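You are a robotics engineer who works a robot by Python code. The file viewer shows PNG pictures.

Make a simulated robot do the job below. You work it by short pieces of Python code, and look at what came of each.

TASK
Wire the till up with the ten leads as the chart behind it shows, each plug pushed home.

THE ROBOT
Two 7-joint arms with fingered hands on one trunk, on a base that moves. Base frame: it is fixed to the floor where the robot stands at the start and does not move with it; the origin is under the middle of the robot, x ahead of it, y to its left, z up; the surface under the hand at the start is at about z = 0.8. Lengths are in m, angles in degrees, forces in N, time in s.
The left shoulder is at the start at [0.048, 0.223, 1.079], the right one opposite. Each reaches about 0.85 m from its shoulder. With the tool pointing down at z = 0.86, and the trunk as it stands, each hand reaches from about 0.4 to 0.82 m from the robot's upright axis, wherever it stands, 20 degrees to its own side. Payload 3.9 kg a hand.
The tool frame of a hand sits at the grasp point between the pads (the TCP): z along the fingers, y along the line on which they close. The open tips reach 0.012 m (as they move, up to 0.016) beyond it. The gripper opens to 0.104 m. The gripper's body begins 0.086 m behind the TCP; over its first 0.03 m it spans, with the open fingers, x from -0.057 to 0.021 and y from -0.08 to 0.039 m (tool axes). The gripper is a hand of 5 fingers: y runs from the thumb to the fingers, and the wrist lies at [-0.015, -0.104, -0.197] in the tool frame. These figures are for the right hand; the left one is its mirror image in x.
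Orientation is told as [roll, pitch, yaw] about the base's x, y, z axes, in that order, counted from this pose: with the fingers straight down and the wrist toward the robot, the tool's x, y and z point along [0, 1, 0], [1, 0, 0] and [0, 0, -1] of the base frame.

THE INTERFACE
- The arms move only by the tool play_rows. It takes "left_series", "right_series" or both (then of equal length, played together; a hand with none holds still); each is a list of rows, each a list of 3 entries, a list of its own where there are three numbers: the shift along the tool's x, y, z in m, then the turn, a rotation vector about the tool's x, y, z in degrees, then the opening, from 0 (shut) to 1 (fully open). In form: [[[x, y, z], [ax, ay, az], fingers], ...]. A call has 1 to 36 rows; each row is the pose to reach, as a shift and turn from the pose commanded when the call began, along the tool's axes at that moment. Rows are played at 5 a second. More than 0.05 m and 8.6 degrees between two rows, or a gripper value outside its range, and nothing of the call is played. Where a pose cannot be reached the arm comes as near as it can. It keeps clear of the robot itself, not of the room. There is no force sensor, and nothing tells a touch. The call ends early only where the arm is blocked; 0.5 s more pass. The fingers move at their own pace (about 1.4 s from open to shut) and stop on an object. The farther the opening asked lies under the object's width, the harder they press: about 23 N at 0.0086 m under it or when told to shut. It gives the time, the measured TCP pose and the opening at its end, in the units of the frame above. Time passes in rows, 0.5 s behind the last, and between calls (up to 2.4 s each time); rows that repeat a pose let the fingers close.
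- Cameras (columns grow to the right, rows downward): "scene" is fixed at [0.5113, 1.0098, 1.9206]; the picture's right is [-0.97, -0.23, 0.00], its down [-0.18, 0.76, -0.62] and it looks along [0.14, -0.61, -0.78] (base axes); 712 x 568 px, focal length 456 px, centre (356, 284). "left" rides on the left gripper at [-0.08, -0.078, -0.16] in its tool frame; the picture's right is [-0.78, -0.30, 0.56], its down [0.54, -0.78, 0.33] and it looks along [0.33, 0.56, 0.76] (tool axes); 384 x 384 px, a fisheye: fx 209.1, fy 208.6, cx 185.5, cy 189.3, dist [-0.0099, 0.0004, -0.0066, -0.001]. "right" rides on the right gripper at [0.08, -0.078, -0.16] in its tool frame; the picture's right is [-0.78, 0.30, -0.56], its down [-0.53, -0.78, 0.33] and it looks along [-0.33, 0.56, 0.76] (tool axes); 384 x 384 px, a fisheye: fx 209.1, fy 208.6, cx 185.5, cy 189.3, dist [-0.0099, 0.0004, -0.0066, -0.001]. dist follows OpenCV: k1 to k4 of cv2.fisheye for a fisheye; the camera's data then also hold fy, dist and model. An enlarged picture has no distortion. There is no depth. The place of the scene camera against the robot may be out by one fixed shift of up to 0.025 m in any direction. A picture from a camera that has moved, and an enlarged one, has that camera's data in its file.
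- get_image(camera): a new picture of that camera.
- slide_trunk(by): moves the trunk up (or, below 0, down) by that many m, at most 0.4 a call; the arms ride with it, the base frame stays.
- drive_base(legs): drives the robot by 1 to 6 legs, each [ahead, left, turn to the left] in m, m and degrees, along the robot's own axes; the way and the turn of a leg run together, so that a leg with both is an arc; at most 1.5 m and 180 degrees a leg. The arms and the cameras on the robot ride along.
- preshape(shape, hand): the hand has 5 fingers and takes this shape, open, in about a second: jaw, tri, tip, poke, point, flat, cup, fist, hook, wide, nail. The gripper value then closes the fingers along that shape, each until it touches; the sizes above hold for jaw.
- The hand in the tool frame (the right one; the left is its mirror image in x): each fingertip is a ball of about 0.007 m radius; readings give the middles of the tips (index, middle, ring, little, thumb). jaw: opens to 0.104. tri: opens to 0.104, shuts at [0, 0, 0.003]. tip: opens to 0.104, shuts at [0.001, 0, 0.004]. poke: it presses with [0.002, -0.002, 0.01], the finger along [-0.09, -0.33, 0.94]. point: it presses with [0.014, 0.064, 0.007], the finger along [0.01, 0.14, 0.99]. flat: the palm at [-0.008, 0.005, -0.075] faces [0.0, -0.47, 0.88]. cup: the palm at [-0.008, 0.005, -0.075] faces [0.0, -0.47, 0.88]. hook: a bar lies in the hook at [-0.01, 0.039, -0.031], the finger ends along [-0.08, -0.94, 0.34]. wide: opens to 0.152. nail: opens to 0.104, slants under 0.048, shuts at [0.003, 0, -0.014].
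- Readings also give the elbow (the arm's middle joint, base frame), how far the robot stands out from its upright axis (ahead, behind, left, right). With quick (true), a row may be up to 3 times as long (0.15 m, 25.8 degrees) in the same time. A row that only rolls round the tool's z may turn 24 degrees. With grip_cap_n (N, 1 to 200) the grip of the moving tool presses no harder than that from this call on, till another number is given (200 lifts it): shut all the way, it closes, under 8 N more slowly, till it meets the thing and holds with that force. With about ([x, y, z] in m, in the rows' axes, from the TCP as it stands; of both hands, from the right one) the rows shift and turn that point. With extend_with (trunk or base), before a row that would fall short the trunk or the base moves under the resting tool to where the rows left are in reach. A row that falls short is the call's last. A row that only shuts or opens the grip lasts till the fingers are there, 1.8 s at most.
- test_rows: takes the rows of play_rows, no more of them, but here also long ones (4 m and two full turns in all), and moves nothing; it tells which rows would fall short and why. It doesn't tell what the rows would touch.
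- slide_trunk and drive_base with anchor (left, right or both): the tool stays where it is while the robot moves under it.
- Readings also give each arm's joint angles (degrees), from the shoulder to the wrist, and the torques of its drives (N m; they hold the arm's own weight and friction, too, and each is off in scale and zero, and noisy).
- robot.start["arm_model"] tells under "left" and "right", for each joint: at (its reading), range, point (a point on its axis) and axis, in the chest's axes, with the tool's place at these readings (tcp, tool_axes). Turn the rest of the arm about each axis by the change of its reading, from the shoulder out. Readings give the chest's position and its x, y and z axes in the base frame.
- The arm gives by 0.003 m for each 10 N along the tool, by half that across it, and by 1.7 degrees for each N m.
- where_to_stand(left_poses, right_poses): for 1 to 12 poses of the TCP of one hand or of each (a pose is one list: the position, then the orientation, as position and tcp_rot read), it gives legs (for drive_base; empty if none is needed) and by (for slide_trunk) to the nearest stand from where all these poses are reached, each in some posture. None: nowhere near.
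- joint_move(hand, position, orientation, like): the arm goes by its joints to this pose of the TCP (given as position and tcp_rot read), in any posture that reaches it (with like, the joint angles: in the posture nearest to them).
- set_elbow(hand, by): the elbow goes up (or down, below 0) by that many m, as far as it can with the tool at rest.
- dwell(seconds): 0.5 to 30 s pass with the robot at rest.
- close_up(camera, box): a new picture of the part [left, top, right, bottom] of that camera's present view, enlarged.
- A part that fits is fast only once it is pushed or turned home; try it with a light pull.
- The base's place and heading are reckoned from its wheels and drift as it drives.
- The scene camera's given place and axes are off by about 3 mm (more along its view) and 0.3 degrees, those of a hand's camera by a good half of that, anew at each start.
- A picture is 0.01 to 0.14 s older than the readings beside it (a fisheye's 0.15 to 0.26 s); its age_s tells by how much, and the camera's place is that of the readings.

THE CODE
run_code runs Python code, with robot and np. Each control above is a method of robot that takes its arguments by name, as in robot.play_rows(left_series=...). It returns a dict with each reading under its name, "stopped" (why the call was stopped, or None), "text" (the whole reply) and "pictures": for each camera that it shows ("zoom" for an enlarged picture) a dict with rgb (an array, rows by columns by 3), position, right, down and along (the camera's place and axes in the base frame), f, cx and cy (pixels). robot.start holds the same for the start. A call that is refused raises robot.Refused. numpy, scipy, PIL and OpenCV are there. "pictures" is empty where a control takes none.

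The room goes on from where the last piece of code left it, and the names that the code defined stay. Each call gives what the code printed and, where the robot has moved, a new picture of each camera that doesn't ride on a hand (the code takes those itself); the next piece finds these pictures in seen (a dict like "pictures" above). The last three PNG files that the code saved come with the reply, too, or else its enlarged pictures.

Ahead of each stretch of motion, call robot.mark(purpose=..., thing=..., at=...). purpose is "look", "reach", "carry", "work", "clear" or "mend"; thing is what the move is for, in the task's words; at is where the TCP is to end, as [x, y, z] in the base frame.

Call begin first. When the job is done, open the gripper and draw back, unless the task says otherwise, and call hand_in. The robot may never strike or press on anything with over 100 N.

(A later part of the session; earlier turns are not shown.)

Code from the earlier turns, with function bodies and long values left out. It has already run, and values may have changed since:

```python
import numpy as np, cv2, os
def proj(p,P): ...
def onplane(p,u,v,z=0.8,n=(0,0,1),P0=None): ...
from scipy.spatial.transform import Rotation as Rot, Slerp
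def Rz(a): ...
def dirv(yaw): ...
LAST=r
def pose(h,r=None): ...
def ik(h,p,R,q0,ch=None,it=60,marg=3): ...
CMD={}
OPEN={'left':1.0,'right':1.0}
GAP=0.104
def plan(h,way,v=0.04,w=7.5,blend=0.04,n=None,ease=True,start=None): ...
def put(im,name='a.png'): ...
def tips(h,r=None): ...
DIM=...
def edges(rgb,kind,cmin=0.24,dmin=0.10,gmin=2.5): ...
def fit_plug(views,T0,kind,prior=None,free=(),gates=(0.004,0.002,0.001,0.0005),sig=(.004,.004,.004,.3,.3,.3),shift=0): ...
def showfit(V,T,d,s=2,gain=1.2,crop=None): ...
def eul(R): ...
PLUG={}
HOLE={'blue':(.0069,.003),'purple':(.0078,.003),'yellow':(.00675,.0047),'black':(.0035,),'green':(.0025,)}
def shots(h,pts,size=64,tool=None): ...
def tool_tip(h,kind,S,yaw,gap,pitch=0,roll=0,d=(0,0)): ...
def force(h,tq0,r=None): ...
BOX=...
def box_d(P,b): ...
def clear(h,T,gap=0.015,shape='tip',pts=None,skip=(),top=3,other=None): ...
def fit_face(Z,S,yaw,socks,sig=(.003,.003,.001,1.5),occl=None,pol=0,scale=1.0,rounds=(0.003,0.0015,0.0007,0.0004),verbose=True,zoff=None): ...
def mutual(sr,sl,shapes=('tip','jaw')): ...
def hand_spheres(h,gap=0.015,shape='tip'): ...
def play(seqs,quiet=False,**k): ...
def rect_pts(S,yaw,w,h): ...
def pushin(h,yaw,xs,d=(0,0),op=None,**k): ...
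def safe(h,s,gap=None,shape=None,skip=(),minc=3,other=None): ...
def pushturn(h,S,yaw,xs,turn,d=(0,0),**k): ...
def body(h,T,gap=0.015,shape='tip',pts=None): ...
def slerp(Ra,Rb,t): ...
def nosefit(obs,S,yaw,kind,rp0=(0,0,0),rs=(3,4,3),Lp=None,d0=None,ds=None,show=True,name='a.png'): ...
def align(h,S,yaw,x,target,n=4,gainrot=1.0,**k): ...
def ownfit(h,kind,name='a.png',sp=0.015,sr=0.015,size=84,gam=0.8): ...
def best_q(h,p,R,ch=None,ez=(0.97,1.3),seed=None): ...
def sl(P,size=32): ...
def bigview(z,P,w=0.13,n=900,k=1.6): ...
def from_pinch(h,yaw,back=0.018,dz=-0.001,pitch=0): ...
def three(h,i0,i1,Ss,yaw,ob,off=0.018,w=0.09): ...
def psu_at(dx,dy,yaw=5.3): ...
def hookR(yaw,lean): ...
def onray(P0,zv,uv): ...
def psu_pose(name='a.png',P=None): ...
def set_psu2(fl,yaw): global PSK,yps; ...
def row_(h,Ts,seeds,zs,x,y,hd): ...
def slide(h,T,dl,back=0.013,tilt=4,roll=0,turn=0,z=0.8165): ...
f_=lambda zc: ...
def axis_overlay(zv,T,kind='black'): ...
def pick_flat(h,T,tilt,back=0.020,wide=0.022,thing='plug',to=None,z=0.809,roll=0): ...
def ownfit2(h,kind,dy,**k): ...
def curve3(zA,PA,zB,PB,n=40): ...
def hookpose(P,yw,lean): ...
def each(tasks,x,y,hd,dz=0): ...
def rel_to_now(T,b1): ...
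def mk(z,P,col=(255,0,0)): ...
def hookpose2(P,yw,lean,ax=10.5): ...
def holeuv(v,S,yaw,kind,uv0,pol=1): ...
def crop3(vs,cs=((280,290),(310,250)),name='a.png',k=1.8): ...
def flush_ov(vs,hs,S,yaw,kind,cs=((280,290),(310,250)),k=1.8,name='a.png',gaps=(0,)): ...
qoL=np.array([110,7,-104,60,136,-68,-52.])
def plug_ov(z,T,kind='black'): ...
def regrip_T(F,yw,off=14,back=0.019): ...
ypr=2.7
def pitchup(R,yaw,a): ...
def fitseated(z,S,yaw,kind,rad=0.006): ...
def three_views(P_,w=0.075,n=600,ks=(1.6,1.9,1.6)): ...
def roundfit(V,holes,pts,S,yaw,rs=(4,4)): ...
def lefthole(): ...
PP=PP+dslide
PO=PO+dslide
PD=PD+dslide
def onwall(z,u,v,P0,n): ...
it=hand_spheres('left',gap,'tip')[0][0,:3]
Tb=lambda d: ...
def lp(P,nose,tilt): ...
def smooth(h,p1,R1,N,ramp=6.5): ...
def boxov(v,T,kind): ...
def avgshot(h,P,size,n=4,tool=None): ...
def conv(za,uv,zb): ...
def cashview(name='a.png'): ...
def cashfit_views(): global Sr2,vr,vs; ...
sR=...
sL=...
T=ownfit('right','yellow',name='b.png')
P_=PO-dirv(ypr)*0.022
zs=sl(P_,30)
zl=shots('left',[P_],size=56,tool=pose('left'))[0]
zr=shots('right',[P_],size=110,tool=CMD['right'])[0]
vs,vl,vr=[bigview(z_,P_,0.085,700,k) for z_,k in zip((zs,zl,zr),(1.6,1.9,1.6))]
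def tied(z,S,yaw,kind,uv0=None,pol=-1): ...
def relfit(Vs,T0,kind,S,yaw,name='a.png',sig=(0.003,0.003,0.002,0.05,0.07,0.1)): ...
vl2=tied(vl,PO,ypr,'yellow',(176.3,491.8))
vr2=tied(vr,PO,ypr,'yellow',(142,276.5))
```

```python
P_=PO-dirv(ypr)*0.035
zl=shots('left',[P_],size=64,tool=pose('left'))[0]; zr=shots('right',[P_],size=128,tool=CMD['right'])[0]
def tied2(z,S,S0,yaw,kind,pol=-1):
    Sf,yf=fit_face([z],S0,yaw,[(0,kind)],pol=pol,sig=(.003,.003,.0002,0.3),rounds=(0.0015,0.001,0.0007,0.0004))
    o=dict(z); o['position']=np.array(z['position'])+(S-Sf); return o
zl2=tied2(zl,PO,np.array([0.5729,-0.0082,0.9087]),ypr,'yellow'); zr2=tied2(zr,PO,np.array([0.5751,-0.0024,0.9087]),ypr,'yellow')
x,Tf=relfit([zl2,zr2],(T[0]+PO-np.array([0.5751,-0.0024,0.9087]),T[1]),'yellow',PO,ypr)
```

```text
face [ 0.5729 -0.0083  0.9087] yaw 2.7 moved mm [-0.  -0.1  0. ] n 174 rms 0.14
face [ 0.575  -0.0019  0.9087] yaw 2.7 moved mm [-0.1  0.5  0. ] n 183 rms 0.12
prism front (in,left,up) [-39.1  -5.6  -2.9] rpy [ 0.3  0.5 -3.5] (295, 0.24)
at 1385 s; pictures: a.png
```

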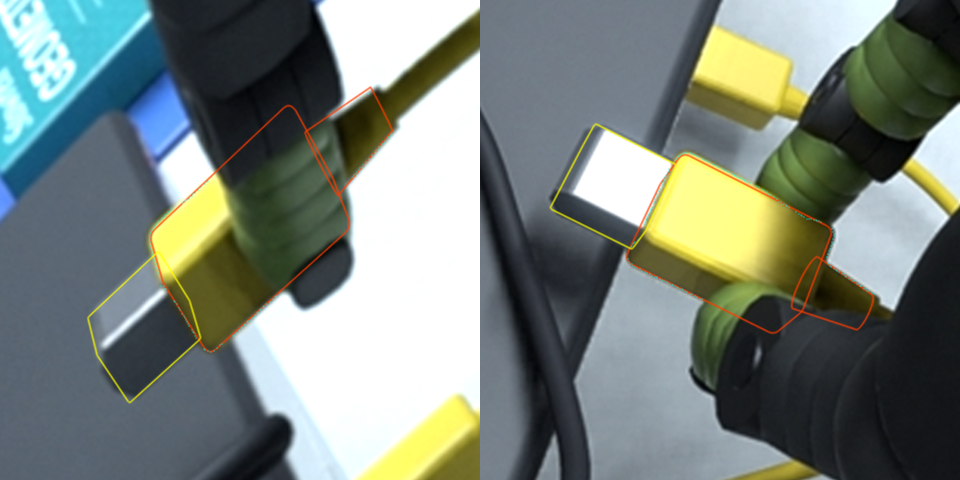

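```python
zs=sl(PP-dirv(ypr)*0.03,48)
Td,imd=fitseated(zs,PD+[0.0015,-0.001,0],ypr,'blue'); print(Td[0]-PD,eul(Td[1]))
zs2=dict(zs); zs2['position']=np.array(zs['position'])+(PD-Td[0])
xs_,Ts_=relfit([zs2,zl2],Tf,'yellow',PO,ypr,name='a.png')
xs3,Ts3=relfit([zs2,zl2,zr2],Tf,'yellow',PO,ypr,name='b.png')
zl3=shots('left',[PD-dirv(ypr)*0.015],size=80,tool=pose('left'))[0]; Td2,imd2=fitseated(zl3,PD+[0.0,-0.003,0],ypr,'blue'); print(Td2[0]-PD,eul(Td2[1]))
put(np.hstack([imd,imd2]),'c.png')
```

```text
[ 0.0023 -0.0025 -0.    ] [ 1.  -0.7  2.5]
prism front (in,left,up) [-37.9  -2.1  -1.4] rpy [ 0.8 -0.1 -2.7] (235, 0.19)
prism front (in,left,up) [-38.   -5.5  -2.9] rpy [ 0.9 -0.1 -2.8] (298, 0.28)
[ 0.0011 -0.0041  0.    ] [-0.7 -0.1  0.5]
at 1385 s; pictures: a.png, b.png, c.png
```

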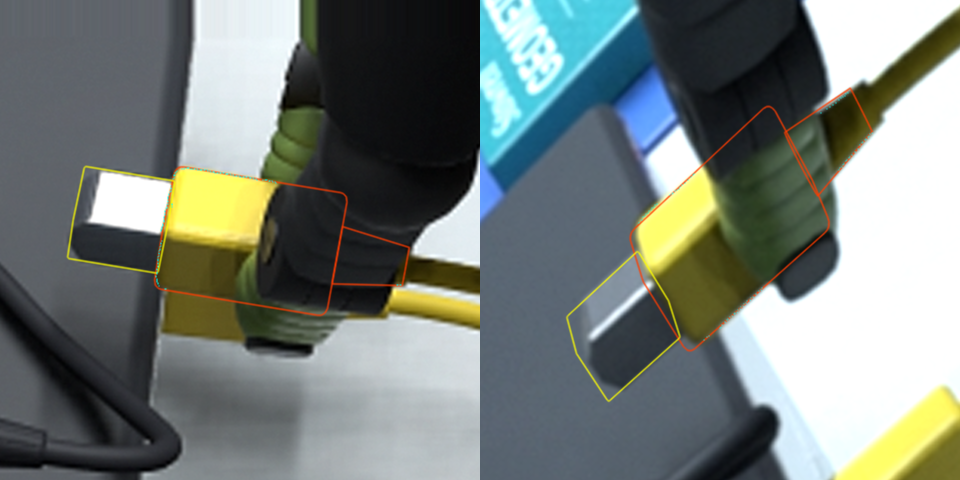

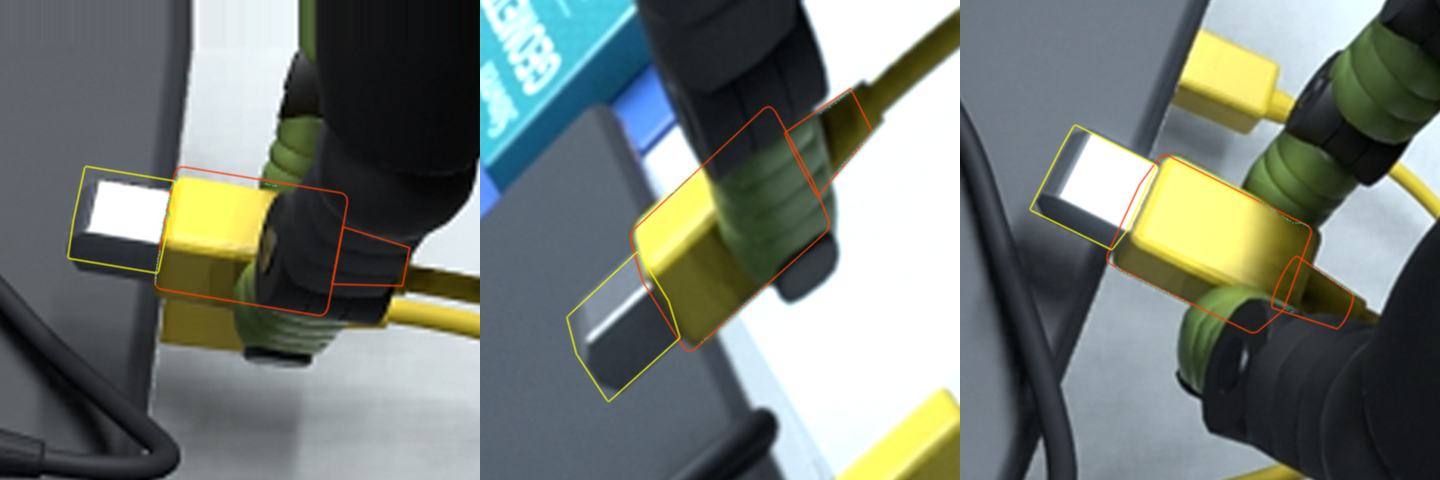

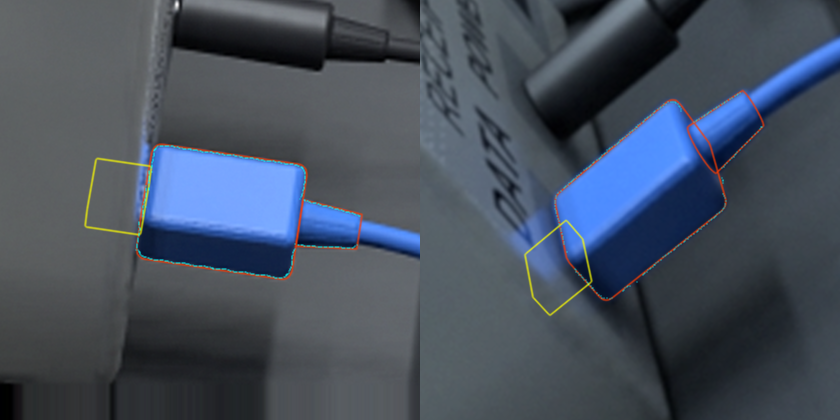

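```python
xa=np.array([-38.8,-4.9,-2.6,0.5,0.2,-3.0])
robot.mark(purpose='work',thing='yellow lead plug into the printer OPENER',at=[float(v) for v in tool_tip('right','yellow',PO,ypr,-0.013)[0]])
align('right',PO,ypr,xa,(-5.5,0,0),n=5,quiet=True); print(pose('right')[0]-CMD['right'][0])
def prviews(name='a.png'):
    global zl,zs,zl2,zs2,vl,vs
    P_=PO-dirv(ypr)*0.012
    zl=shots('left',[P_],size=48,tool=pose('left'))[0]; zs=sl(PO-dirv(ypr)*0.015,24)
    zs2=dict(zs); zs2['position']=np.array(zs['position'])+(PD-Td[0])
    vl=bigview(zl,PO-dirv(ypr)*0.004,0.05,800,1.9); vs=bigview(zs2,P_,0.06,800,1.6)
    im=vs['rgb'].copy(); cv2.polylines(im,[np.round(proj(vs,rect_pts(PO,ypr,*HOLE['yellow']))*8).astype(np.int32)],True,(0,255,0),1,cv2.LINE_AA,3)
    put(np.hstack([im,vl['rgb']]),name)
prviews()
```

```text
[-0.0002  0.0006  0.0001]
at 1387 s; pictures: scene, a.png
```

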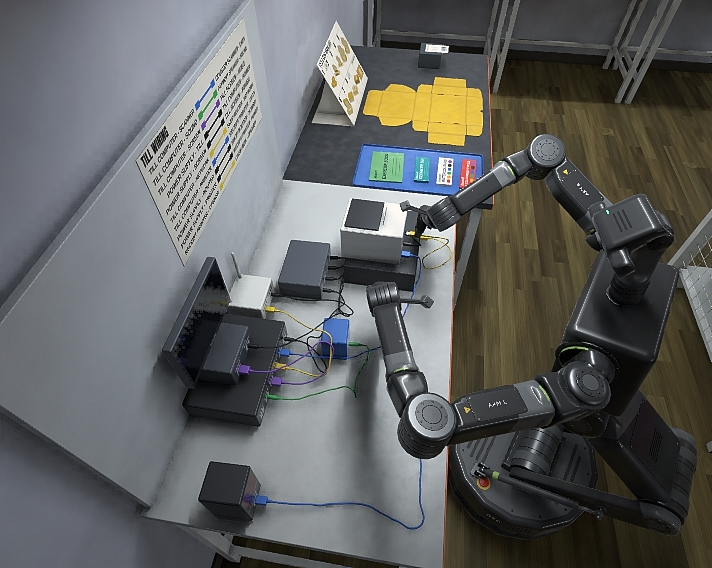

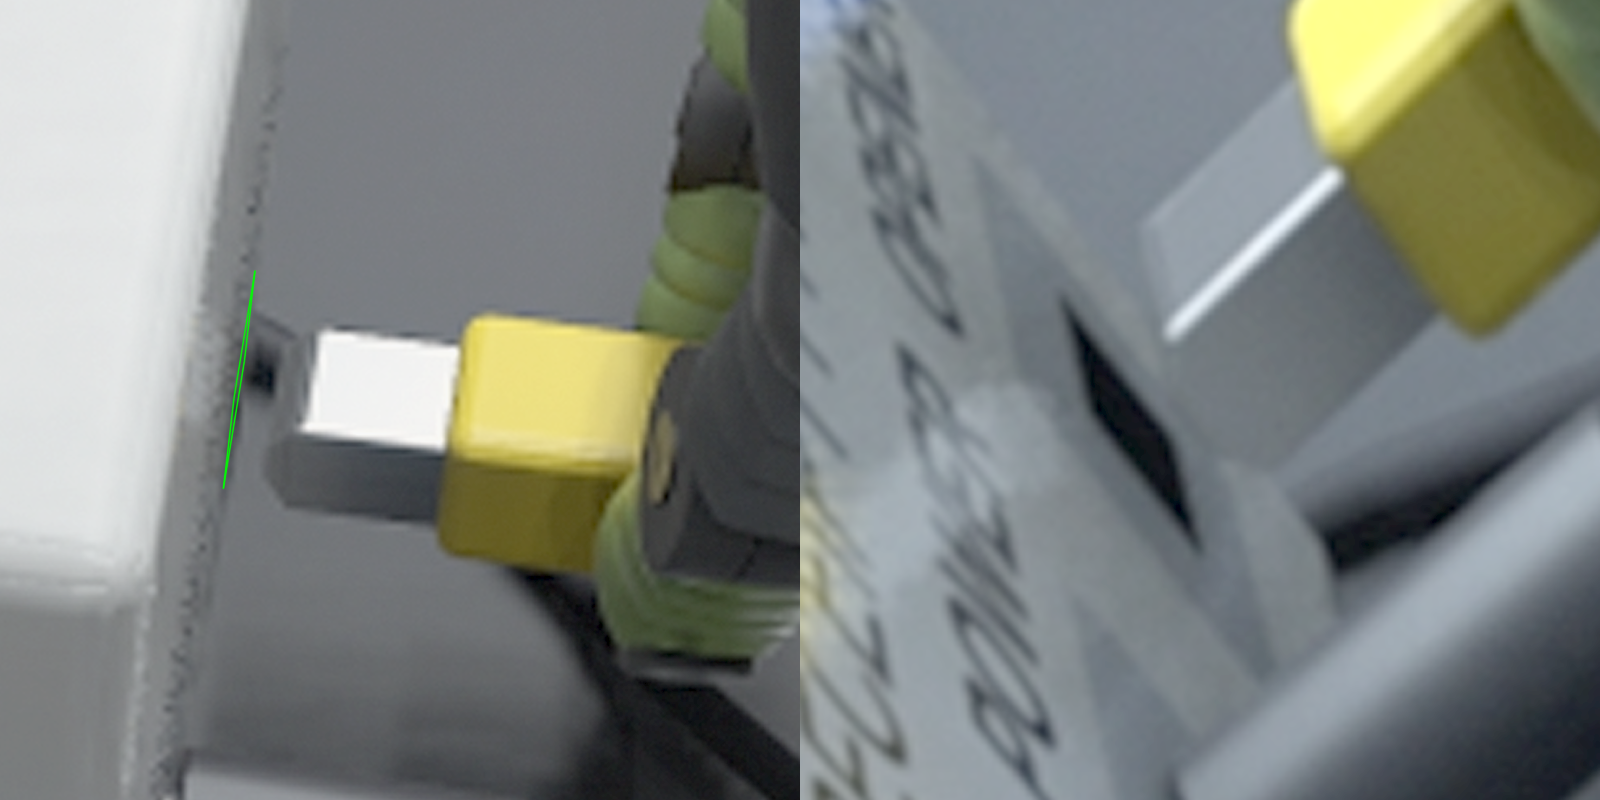

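```python
hl=np.mean([(262,292),(372,432),(400,553),(290,402)],0); 
Sf,_=fit_face([vl],onplane(vl,*hl,PO[2]),ypr,[(0,'yellow')],pol=-1,sig=(.003,.003,.0002,0.3),rounds=(0.001,0.0007,0.0004)); hl2=proj(vl,Sf); print(hl,hl2)
obs=[(vs,proj(vs,PO),[((1,-1,1),(320,326)),((1,1,1),(302,432)),((0,-1,1),(461,344)),((0,1,1),(446,450)),((0,1,-1),(440,522)),((1,1,-1),(292,504))]),
     (vl,hl2,[((1,1,1),(380,328)),((0,1,1),(545,172)),((1,-1,1),(355,212)),((1,1,-1),(478,468)),((0,1,-1),(640,312))])]
x=nosefit(obs,PO,ypr,'yellow')
P0=PLUG['right']; T=ownfit('right','yellow',name='b.png',sp=0.05); print(np.round(eul(P0[1].T@PLUG['right'][1]),1), np.round(P0[1].T@(PLUG['right'][0]-P0[0])*1000,1))
```

```text
face [ 0.573  -0.0082  0.9087] yaw 2.7 moved mm [ 0.5  0.1 -0. ] n 52 rms 0.12
[331.   419.75] [324.0973 427.7257]
prism front (in,left,up) mm [-6.5  3.8  1.6] rpy [-0.3 -0.8  0.4] +- [0.1 0.2 0.1 0.8 0.4 0.5] dims [10.5  5.6  3.9] rms px 8.7
yellow front [ 0.5581 -0.0015  0.9122] rpy [-0.3  0.5  2. ] (339, 0.21) pinch in plug frame [-18.9  -0.4  -0.7]
[ 0.1  0.6 -0.1] [0.1 0.2 0.2]
at 1387 s; pictures: a.png, b.png
```

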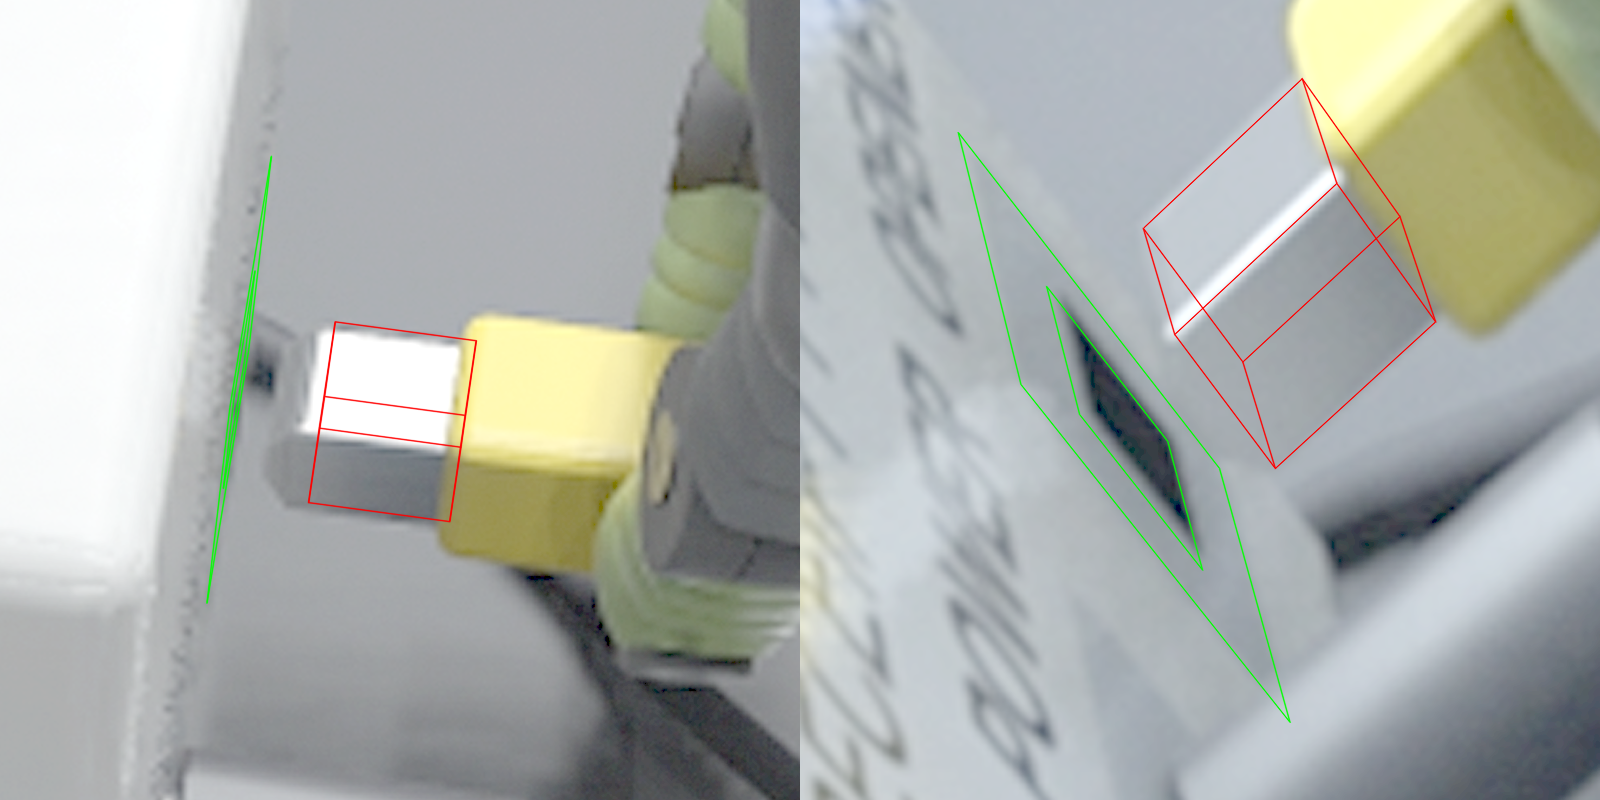

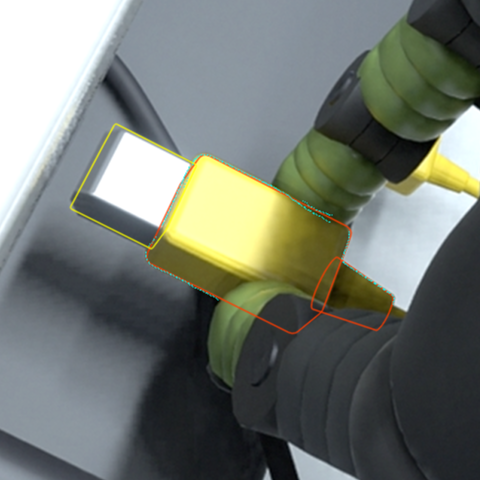

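```python
tqA=np.array(LAST['right_joint torques']); pA=pose('right')[0].copy()
pushin('right',ypr,[0.002,0.004,0.0065,0.009],d=(-0.0004,0.0))
prviews()
```

```text
force [ 4.3  1.1 -0.4] moved mm [ 8.5 -0.8 -1.2] lag mm [-0.7  0.2 -1.1] tips [0.0023, 0.0095, 0.0044] [-0.0012, -0.0137, 0.0029]
at 1388 s; pictures: scene, a.png
```

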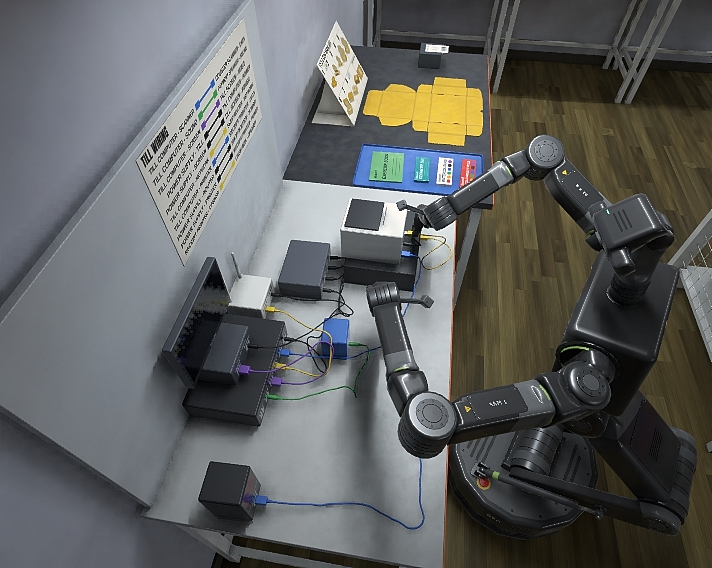

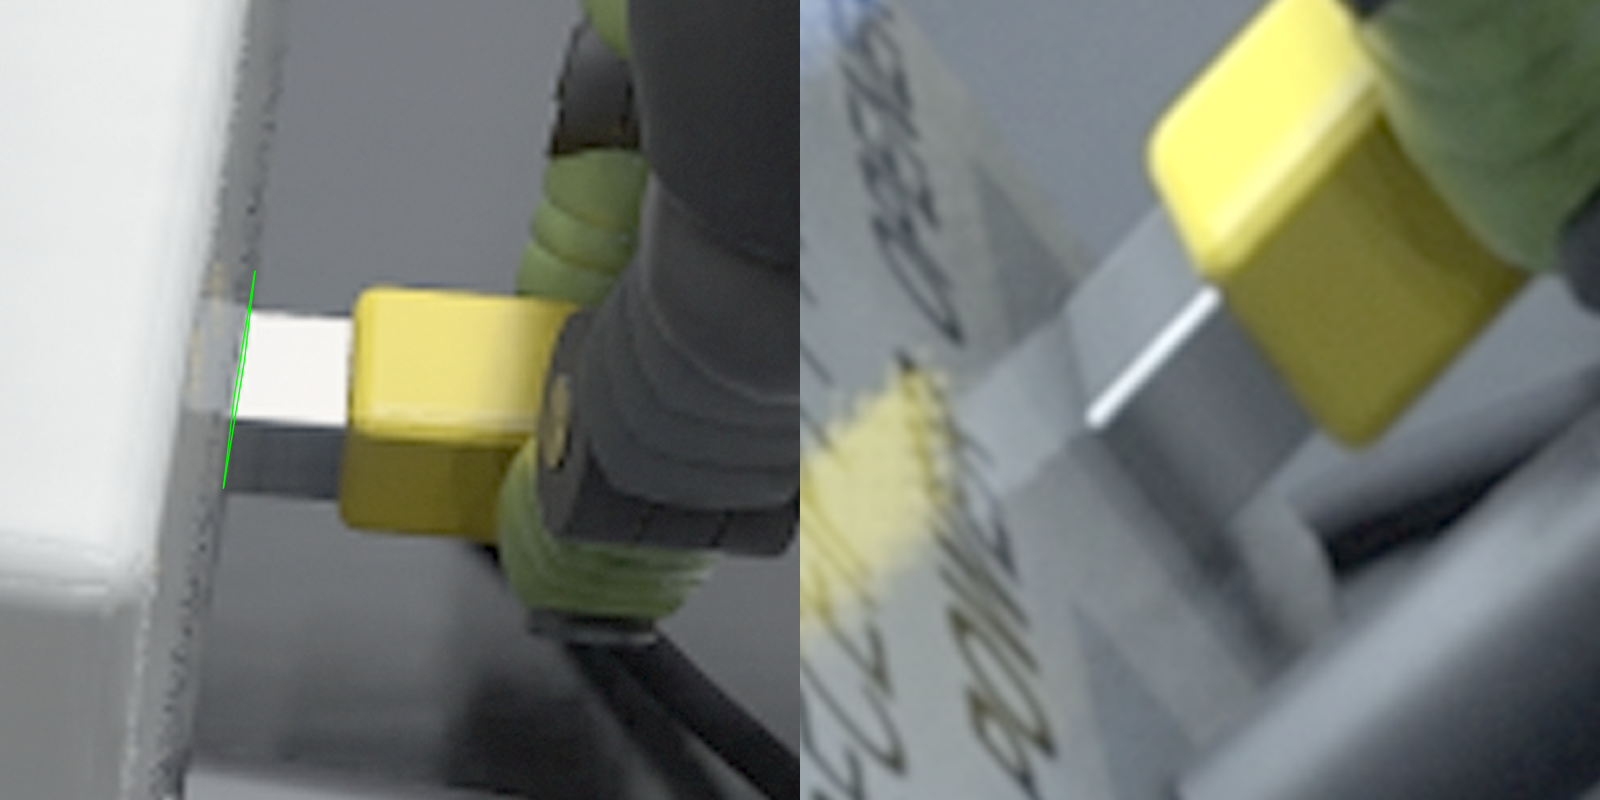

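```python
pushturn('right',PO,ypr,[0.001,0.0022,0.0035],-3.5)
print('total',np.round(Rz(-ypr)@force('right',tqA),1))
prviews()
```

```text
force [ 0.4 -0.4 -0.1] moved mm [ 1.8  2.6 -0.3] lag mm [-2.5  1.2 -1.4] tips [0.0012, 0.0094, 0.0042] [-0.0004, -0.0121, 0.002]
total [ 4.6  0.6 -0.5]
at 1389 s; pictures: scene, a.png
```

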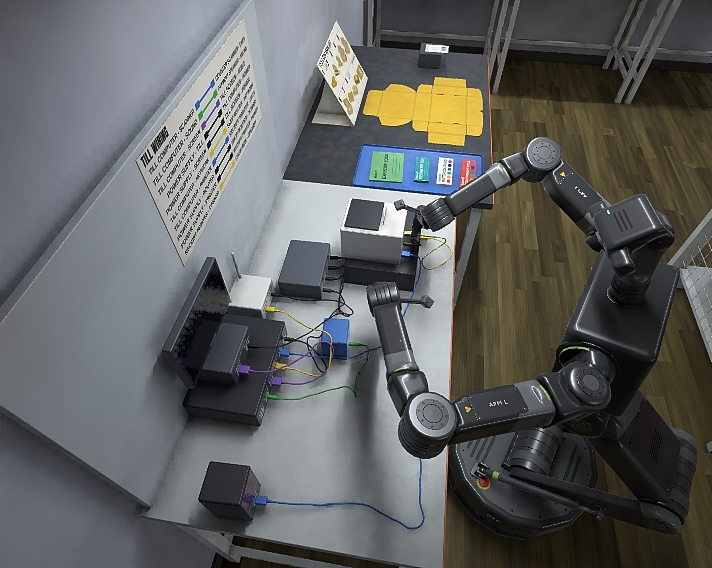

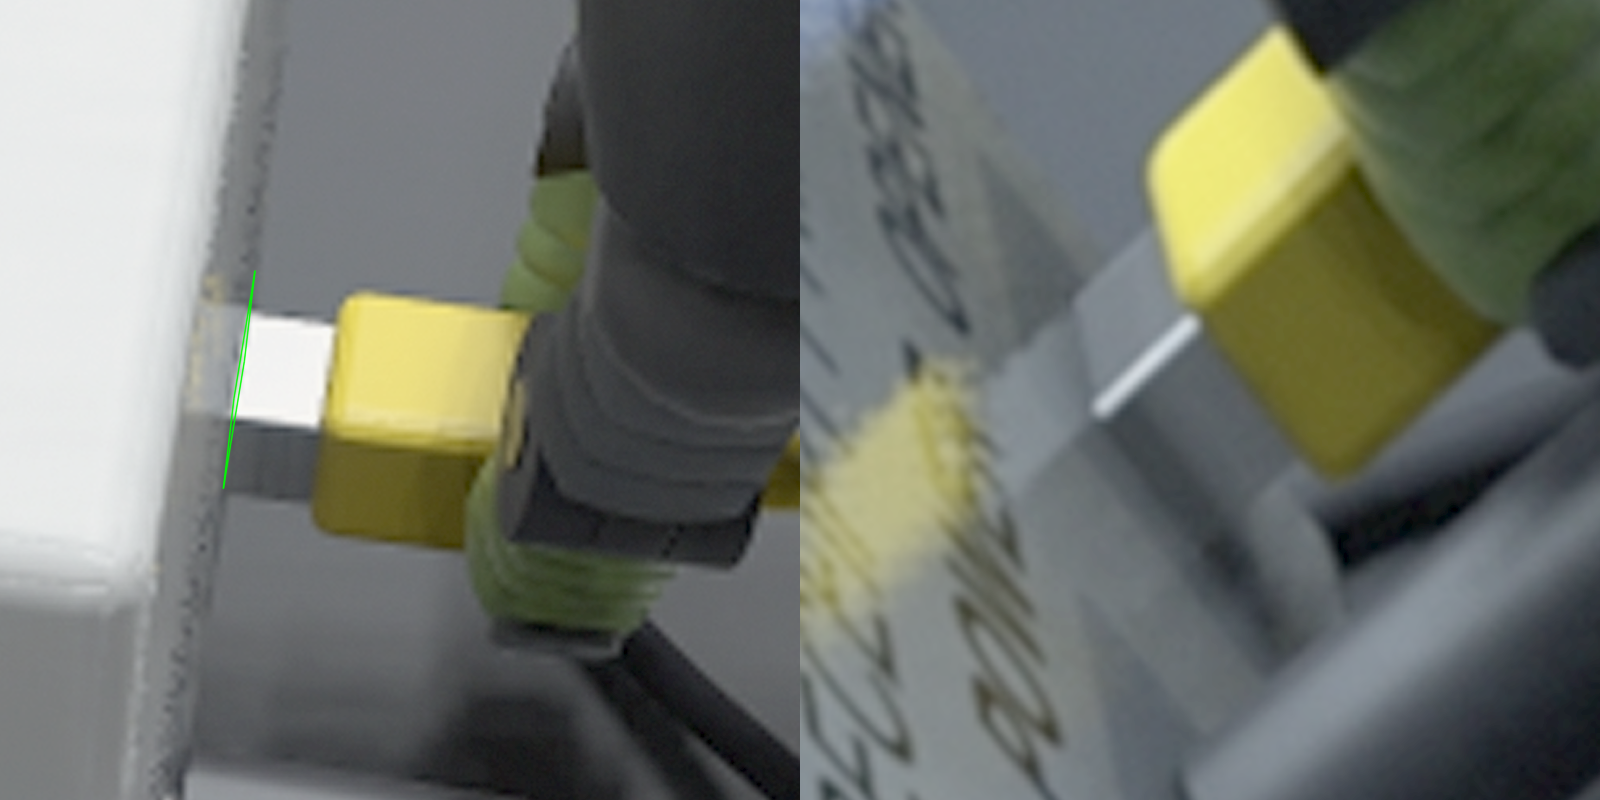

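```python
print(BOX['printer'],BOX['paper'],BOX['psu'],it,LAST['left_fingertips'],OPEN)
zs=sl(np.array([0.68,0.05,0.98]),100)
put(zs['rgb'],'a.png'); zP=zs
```

```text
((np.float64(0.5695064241087213), np.float64(0.1084108173995615)), 2.0, 0.18, 0.136, 0.886, 1.014) ((np.float64(0.6152810345058364), np.float64(0.08324491781623156)), 3.2, 0.006, 0.08, 1.0, 1.03) ((np.float64(0.7861568024911976), np.float64(0.22486472892319714)), 6.0, 0.127, 0.177, 0.8, 0.871) [-0.001  0.047  0.004] [[-0.0008, 0.0105, 0.0043], [0.0085, -0.0039, -0.0474], [0.0255, -0.0062, -0.0555], [0.0353, -0.0078, -0.0619], [-0.0001, -0.0118, 0.0033]] {'left': np.float64(0.08), 'right': np.float64(0.0)}
at 1389 s; pictures: a.png
```

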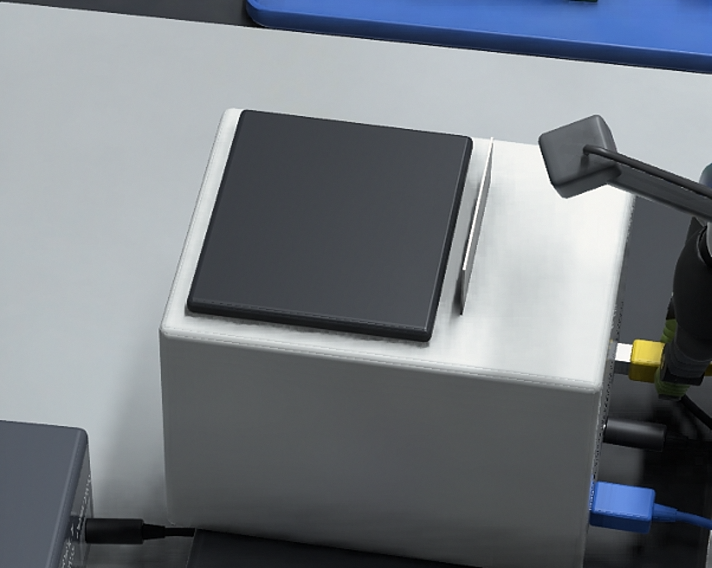

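```python
o_=PD-Td[0]
bl_=onplane(zP,167,528,0.886)+o_; print('back-left bottom',bl_)
for z_ in (1.0,1.005,1.01,1.014):
    print(z_,[np.round(onplane(zP,*uv,z_)+o_,4)[:2] for uv in [(161,331),(225,109),(600,388)]])
```

```text
back-left bottom [0.745  0.1207 0.886 ]
1.0 [array([0.7456, 0.1167]), array([ 0.7522, -0.02  ]), array([0.5682, 0.1082])]
1.005 [array([0.7442, 0.1216]), array([ 0.7508, -0.0143]), array([0.5677, 0.1131])]
1.01 [array([0.7428, 0.1265]), array([ 0.7494, -0.0087]), array([0.5673, 0.118 ])]
1.014 [array([0.7417, 0.1304]), array([ 0.7482, -0.0042]), array([0.567, 0.122])]
at 1389 s; pictures: none, as the robot has not moved
```

```python
BOX['printer']=((0.568,0.111),2.7,0.177,0.136,0.886,1.003); BOX['lid']=((0.636,0.105),2.7,0.10,0.118,1.0,1.014)
Qp=Rz(2.7); BLc=np.array([0.568,0.111,0])+Qp@np.array([0.177,0,0])
gp=0.08; S0_,N0_=hand_spheres('left',gp,'tip'); i0=list(N0_).index('index'); print(S0_[i0])
BR=body('right',CMD['right'],0.0115,'tip',ik('right',*CMD['right'],np.array(LAST['right_joint angles']))[2])
res=[]
for dep in (0.02,0.035,0.05,0.07,0.09):
  best=[]
  for zc in (0.975,0.99):
    for yw in (50,60,70,80,90):
      for tl in (30,42,54,66):
        for rl in (150,165,180,195):
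            R_=Rot.from_euler('xyz',[rl,tl,yw],degrees=True).as_matrix(); C_=BLc+Qp@np.array([0.007,-dep,0])+[0,0,zc]
            T_=(C_-R_@S0_[i0,:3],R_); S_,N_=body('left',T_,gp,'tip'); m=np.ones(len(S_),bool); m[i0]=False; m[i0+1]=False
            d1=box_d(S_[i0+1:i0+2,:3],BOX['printer'])[0]-S_[i0+1,3]
            cl=min((box_d(S_[m,:3],BOX[k])-S_[m,3]).min() for k in ('printer','lid','paper','psu'))
            if d1>0.0005 and cl>0.003:
                cl2=min((box_d(S_[N_!='index',:3],BOX[k])-S_[N_!='index',3]).min() for k in ('printer','lid','paper','psu'))
                if cl2<0.008: continue
                b=best_q('left',*T_,None,ez=(1.0,1.35),seed=qoL)
                if b is not None: best.append((round(b[0]),zc,yw,tl,rl,round(cl*1000),round(cl2*1000),int(b[1][3])))
  best.sort(reverse=True); print(dep,best[:4])
```

```text
[-0.001  0.047  0.004  0.007]
0.02 [(40, 0.99, 80, 66, 195, 7, 15, 55), (40, 0.99, 80, 54, 195, 7, 13, 52), (40, 0.99, 80, 42, 195, 6, 11, 47), (40, 0.99, 70, 66, 180, 6, 10, 63)]
0.035 []
0.05 []
0.07 []
0.09 []
at 1389 s; pictures: none, as the robot has not moved
```

```python
gp=0.104; S0_,N0_=hand_spheres('left',gp,'tip'); print(S0_[i0])
for dep in (0.03,0.045,0.06,0.08):
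  best=[];nn=0
  for zc in (0.98,0.99):
    for yw in (50,65,80,95,110):
      for tl in (30,42,54,66):
        for rl in (165,180,195,210,225):
            R_=Rot.from_euler('xyz',[rl,tl,yw],degrees=True).as_matrix(); C_=BLc+Qp@np.array([0.007,-dep,0])+[0,0,zc]
            T_=(C_-R_@S0_[i0,:3],R_); S_,N_=body('left',T_,gp,'tip'); m=np.ones(len(S_),bool); m[i0]=False; m[i0+1]=False
            d1=box_d(S_[i0+1:i0+2,:3],BOX['printer'])[0]-S_[i0+1,3]
            cl=min((box_d(S_[m,:3],BOX[k])-S_[m,3]).min() for k in ('printer','lid','paper','psu'))
            if d1>0.0005 and cl>0.003:
                cl2=min((box_d(S_[N_!='index',:3],BOX[k])-S_[N_!='index',3]).min() for k in ('printer','lid','paper','psu'))
                if cl2<0.008: continue
                nn+=1; b=best_q('left',*T_,None,ez=(1.0,1.35),seed=qoL)
                if b is not None: best.append((round(b[0]),zc,yw,tl,rl,round(cl*1000),round(cl2*1000),int(b[1][3])))
  best.sort(reverse=True); print(dep,nn,best[:4])
```

```text
[-0.001  0.059  0.004  0.007]
0.03 89 [(40, 0.99, 110, 66, 225, 6, 8, 55), (40, 0.99, 95, 66, 210, 6, 8, 56), (40, 0.99, 80, 66, 195, 6, 8, 58), (40, 0.99, 65, 66, 180, 5, 9, 59)]
0.045 31 []
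0.06 28 []
0.08 28 []
at 1389 s; pictures: none, as the robot has not moved
```

```python
gp=0.095; S0_,N0_=hand_spheres('left',gp,'tip'); it=S0_[i0,:3].copy()
Rb=Rot.from_euler('xyz',[190,60,75],degrees=True).as_matrix(); Cb=BLc+Qp@np.array([0.007,-0.023,0])+[0,0,0.982]
Tb=lambda d:(Cb+Qp@np.array(d,float)-Rb@it,Rb)
print(Cb,clear('left',Tb((0,0,0)),gp,'tip',top=3),[ (n,round(1000*float((box_d(body('left',Tb((0,0,0)),gp,'tip')[0][N0_==n,:3],BOX['printer'])-body('left',Tb((0,0,0)),gp,'tip')[0][N0_==n,3]).min()),1)) for n in ('thumb','middle','ring','palm') if (N0_==n).any()])
o_=gp/GAP; Rl=CMD['left'][1]
sL=plan('left',[((0.62,0.28,0.985),slerp(Rl,Rb,0.35),0.4,0.04),(Tb((0.012,0.075,0.005))[0],Rb,o_,0.03),(Tb((0.010,0.01,0))[0],Rb,o_,0.008),(Tb((0.005,0,0))[0],Rb,o_)],v=0.03,w=6.5)
safe('left',sL); mutual([(CMD['right'][0],CMD['right'][1],0.11)]*len(sL),sL,('tip','tip'))
```

```text
[0.7529 0.0967 0.982 ] [(-0.0, 'printer', 'index'), (17.1, 'lid', 'index'), (60.2, 'paper', 'thumb')] [('thumb', 19.5), ('middle', 12.7), ('ring', 27.3), ('palm', 50.7)]
left 17 rows; clear (5.0, 'printer', 'index', 16) q [102.  27. -95.  56. 137. -35.  27.] OK
mutual (107.4, 'other thumb', 'cam')
at 1389 s; pictures: scene
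```

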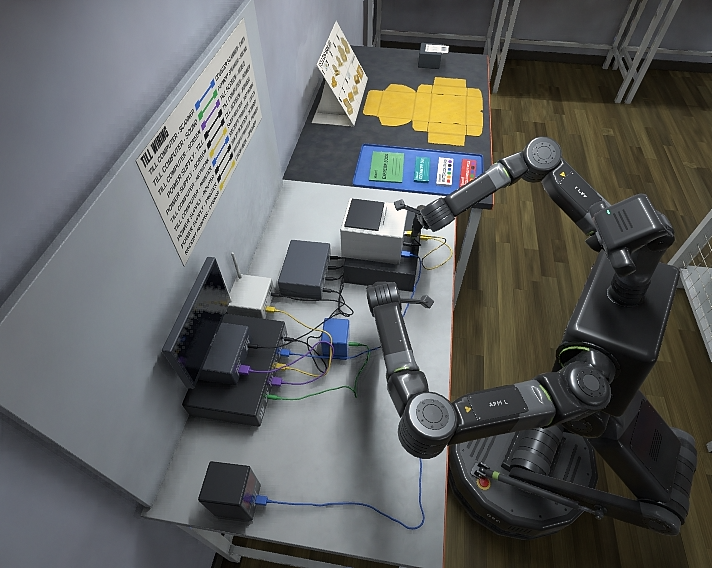

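```python
robot.mark(purpose='reach',thing='receipt printer (steady it from behind)',at=[float(v) for v in Tb((0,0,0))[0]])
play({'left':sL},quiet=True); print(LAST['stopped'],np.round(Qp.T@(tips('left')[0]-Cb)*1000,1),'right total',np.round(Rz(-ypr)@force('right',tqA),1))
zl=shots('left',[Cb],size=110,tool=pose('left'))[0]; zs_=sl(Cb+[0,0.02,0],50)
put(np.hstack([bigview(zs_,Cb+[0,0.01,0],0.12,600,1.6)['rgb'],bigview(zl,Cb,0.09,600,1.6)['rgb']]),'a.png')
```

```text
None [ 5.7  2.9 -2.8] right total [ 4.5 -0.5 -0.2]
at 1394 s; pictures: scene, a.png
```

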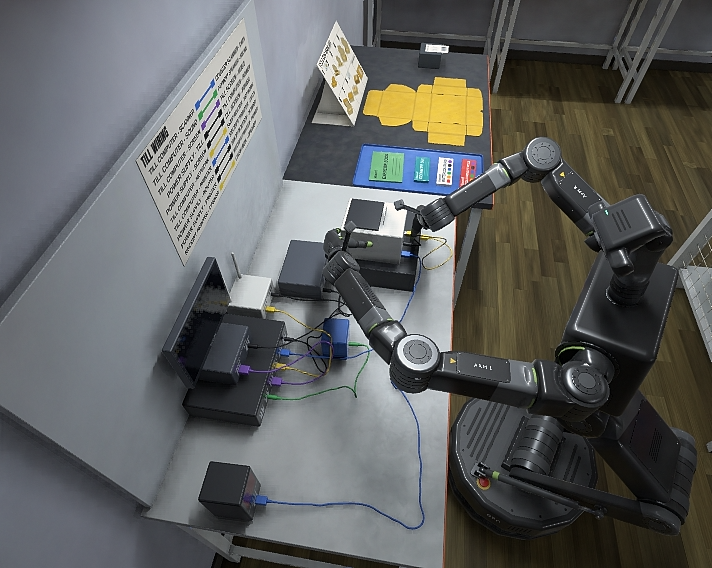

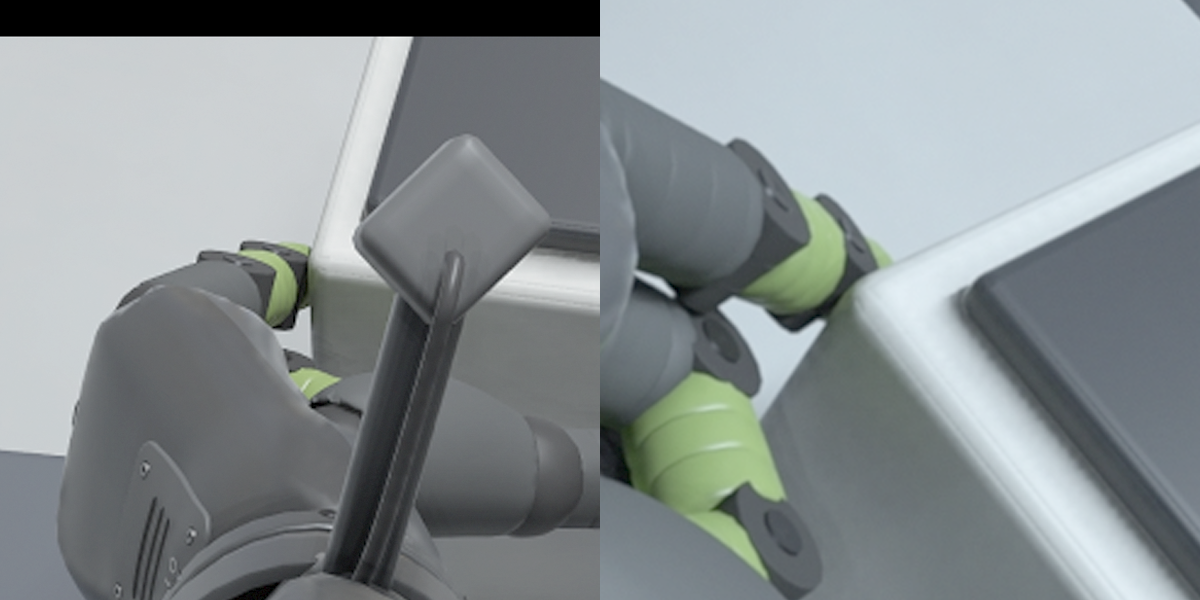

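```python
robot.mark(purpose='work',thing='yellow lead plug into the printer OPENER',at=[float(v) for v in tool_tip('right','yellow',PO,ypr,-0.013)[0]])
tqL=np.array(LAST['left_joint torques'])
play({'left':[(Tb((x_,-0.003,0.001))[0],Rb,o_) for x_ in (0.002,-0.002,-0.005,-0.007)]},quiet=True)
print(np.round(Qp.T@(tips('left')[0]-Cb)*1000,1),'left',np.round(Qp.T@force('left',tqL),1),'right total',np.round(Rz(-ypr)@force('right',tqA),1))
def prs(name='a.png'):
    global vs
    P_=PO-dirv(ypr)*0.012+dirv(ypr+90)*0.015; zs=sl(P_,30); zs2=dict(zs); zs2['position']=np.array(zs['position'])+(PD-Td[0])
    old=vs; vs=bigview(zs2,P_,0.075,800,1.6); im=vs['rgb'].copy(); cv2.polylines(im,[np.round(proj(vs,rect_pts(PO,ypr,*HOLE['yellow']))*8).astype(np.int32)],True,(0,255,0),1,cv2.LINE_AA,3)
    put(im,name)
prs()
```

```text
[ 3.  -0.5 -1.2] left [-7.2  0.1  0.6] right total [ 5.3 -0.1  0.2]
at 1395 s; pictures: scene, a.png
```

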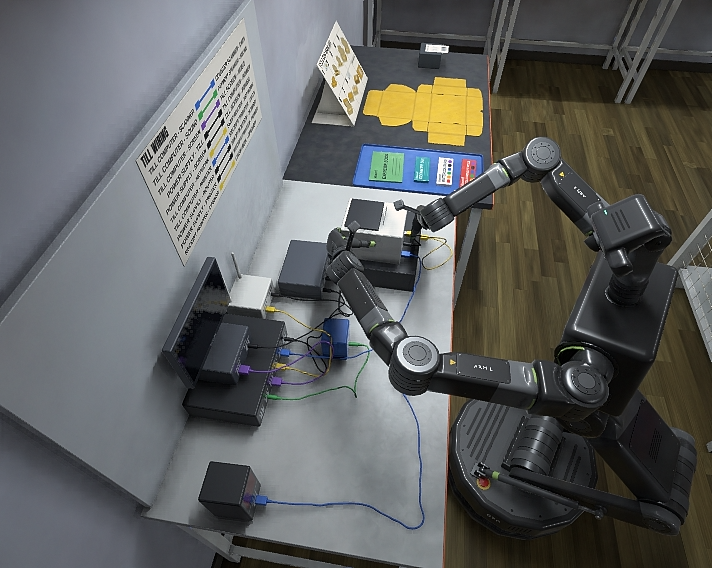

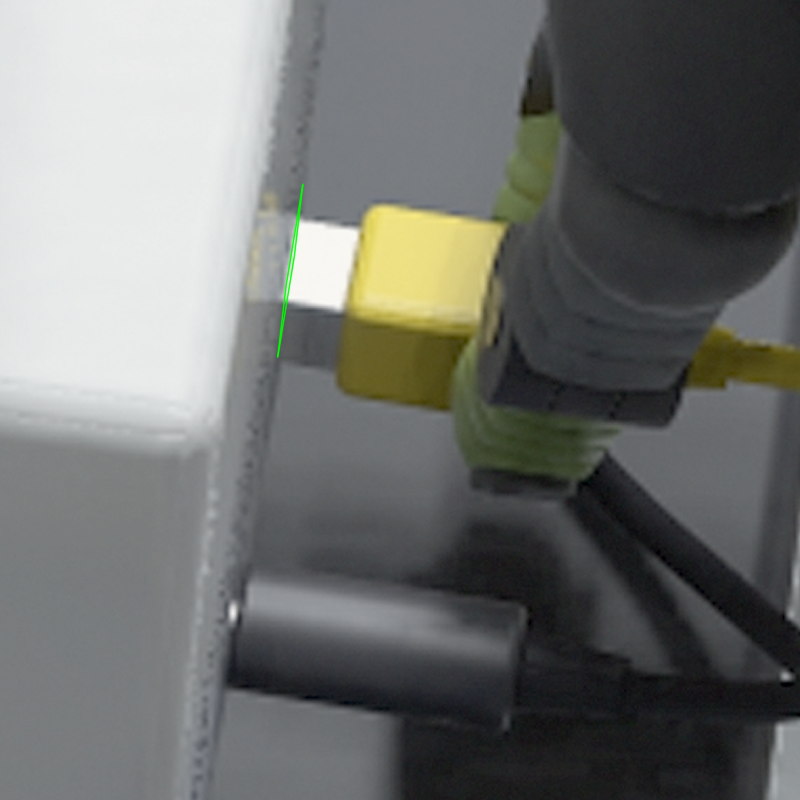

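```python
pushturn('right',PO,ypr,[0.002,0.004,0.0055,0.007],-2.0)
print('left',np.round(Qp.T@force('left',tqL),1),'right total',np.round(Rz(-ypr)@force('right',tqA),1)); prs()
```

```text
force [ 7.4  3.1 -1.3] moved mm [ 5.7 -0.2  1.5] lag mm [-3.5  0.7 -0.3] tips [0.0013, 0.0102, 0.004] [0.0001, -0.0137, 0.0021]
left [-11.6  -2.4   0.4] right total [12.7  2.8 -1.1]
at 1397 s; pictures: scene, a.png
```

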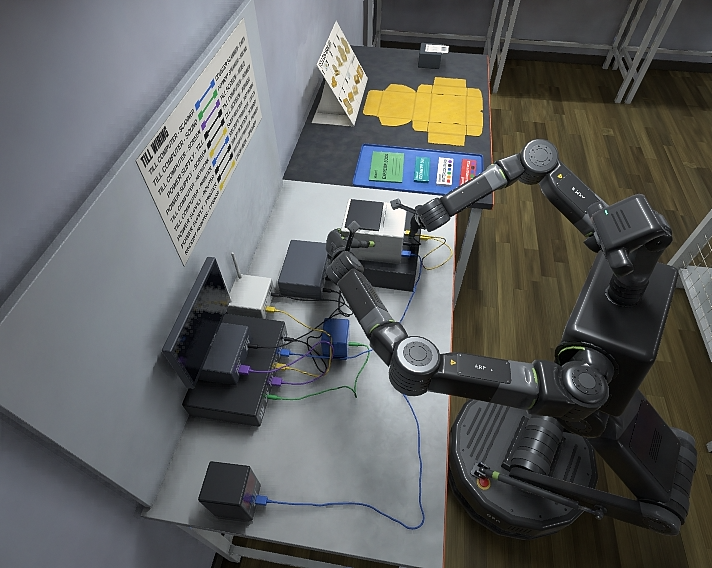

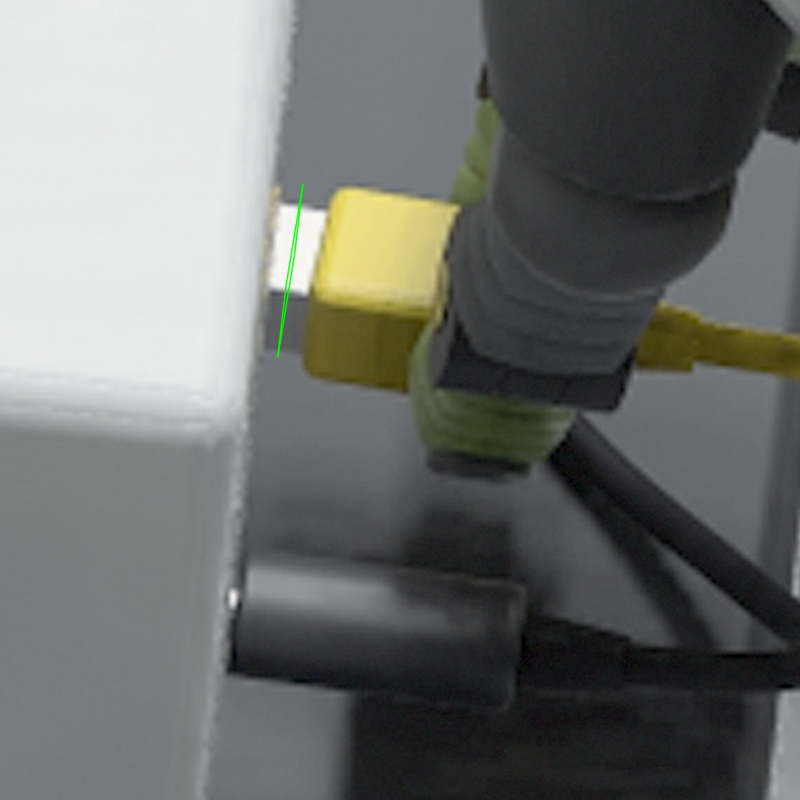

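```python
def both_push(xs,turn,dl,d=(0,0)):
    p0=pose('right')[0].copy(); p,R=CMD['right']; Q=Rz(ypr); s=[]; sl_=[]; pl,Rl=CMD['left']; n=len(xs)
    for i,x_ in enumerate(xs):
        a=(i+1)/n; D=Rz(turn*a); s.append((p+(PO+D@(p0-PO)-p0)+Q@np.array([x_,d[0]*a,d[1]*a]),D@R,OPEN['right'])); sl_.append((pl+Qp@np.array(dl)*min(1,a*1.5),Rl,OPEN['left']))
    play({'right':s,'left':sl_},quiet=True)
    print('moved',np.round(Q.T@(pose('right')[0]-p0)*1000,1),'left',np.round(Qp.T@force('left',tqL),1),np.round(Qp.T@(tips('left')[0]-Cb)*1000,1),'right total',np.round(Q.T@force('right',tqA),1),LAST['right_fingertips'][0],LAST['right_fingertips'][4])
both_push([0.0,0.0005,0.001,0.002],3.0,(0,-0.004,0)); prs()
```

```text
moved [ 2.7 -2.1 -1.1] left [-11.6  -5.7   0.7] [ 0.1  1.7 -2.1] right total [11.7  3.4 -1.2] [0.0013, 0.0102, 0.004] [0.0001, -0.0137, 0.0021]
at 1398 s; pictures: scene, a.png
```

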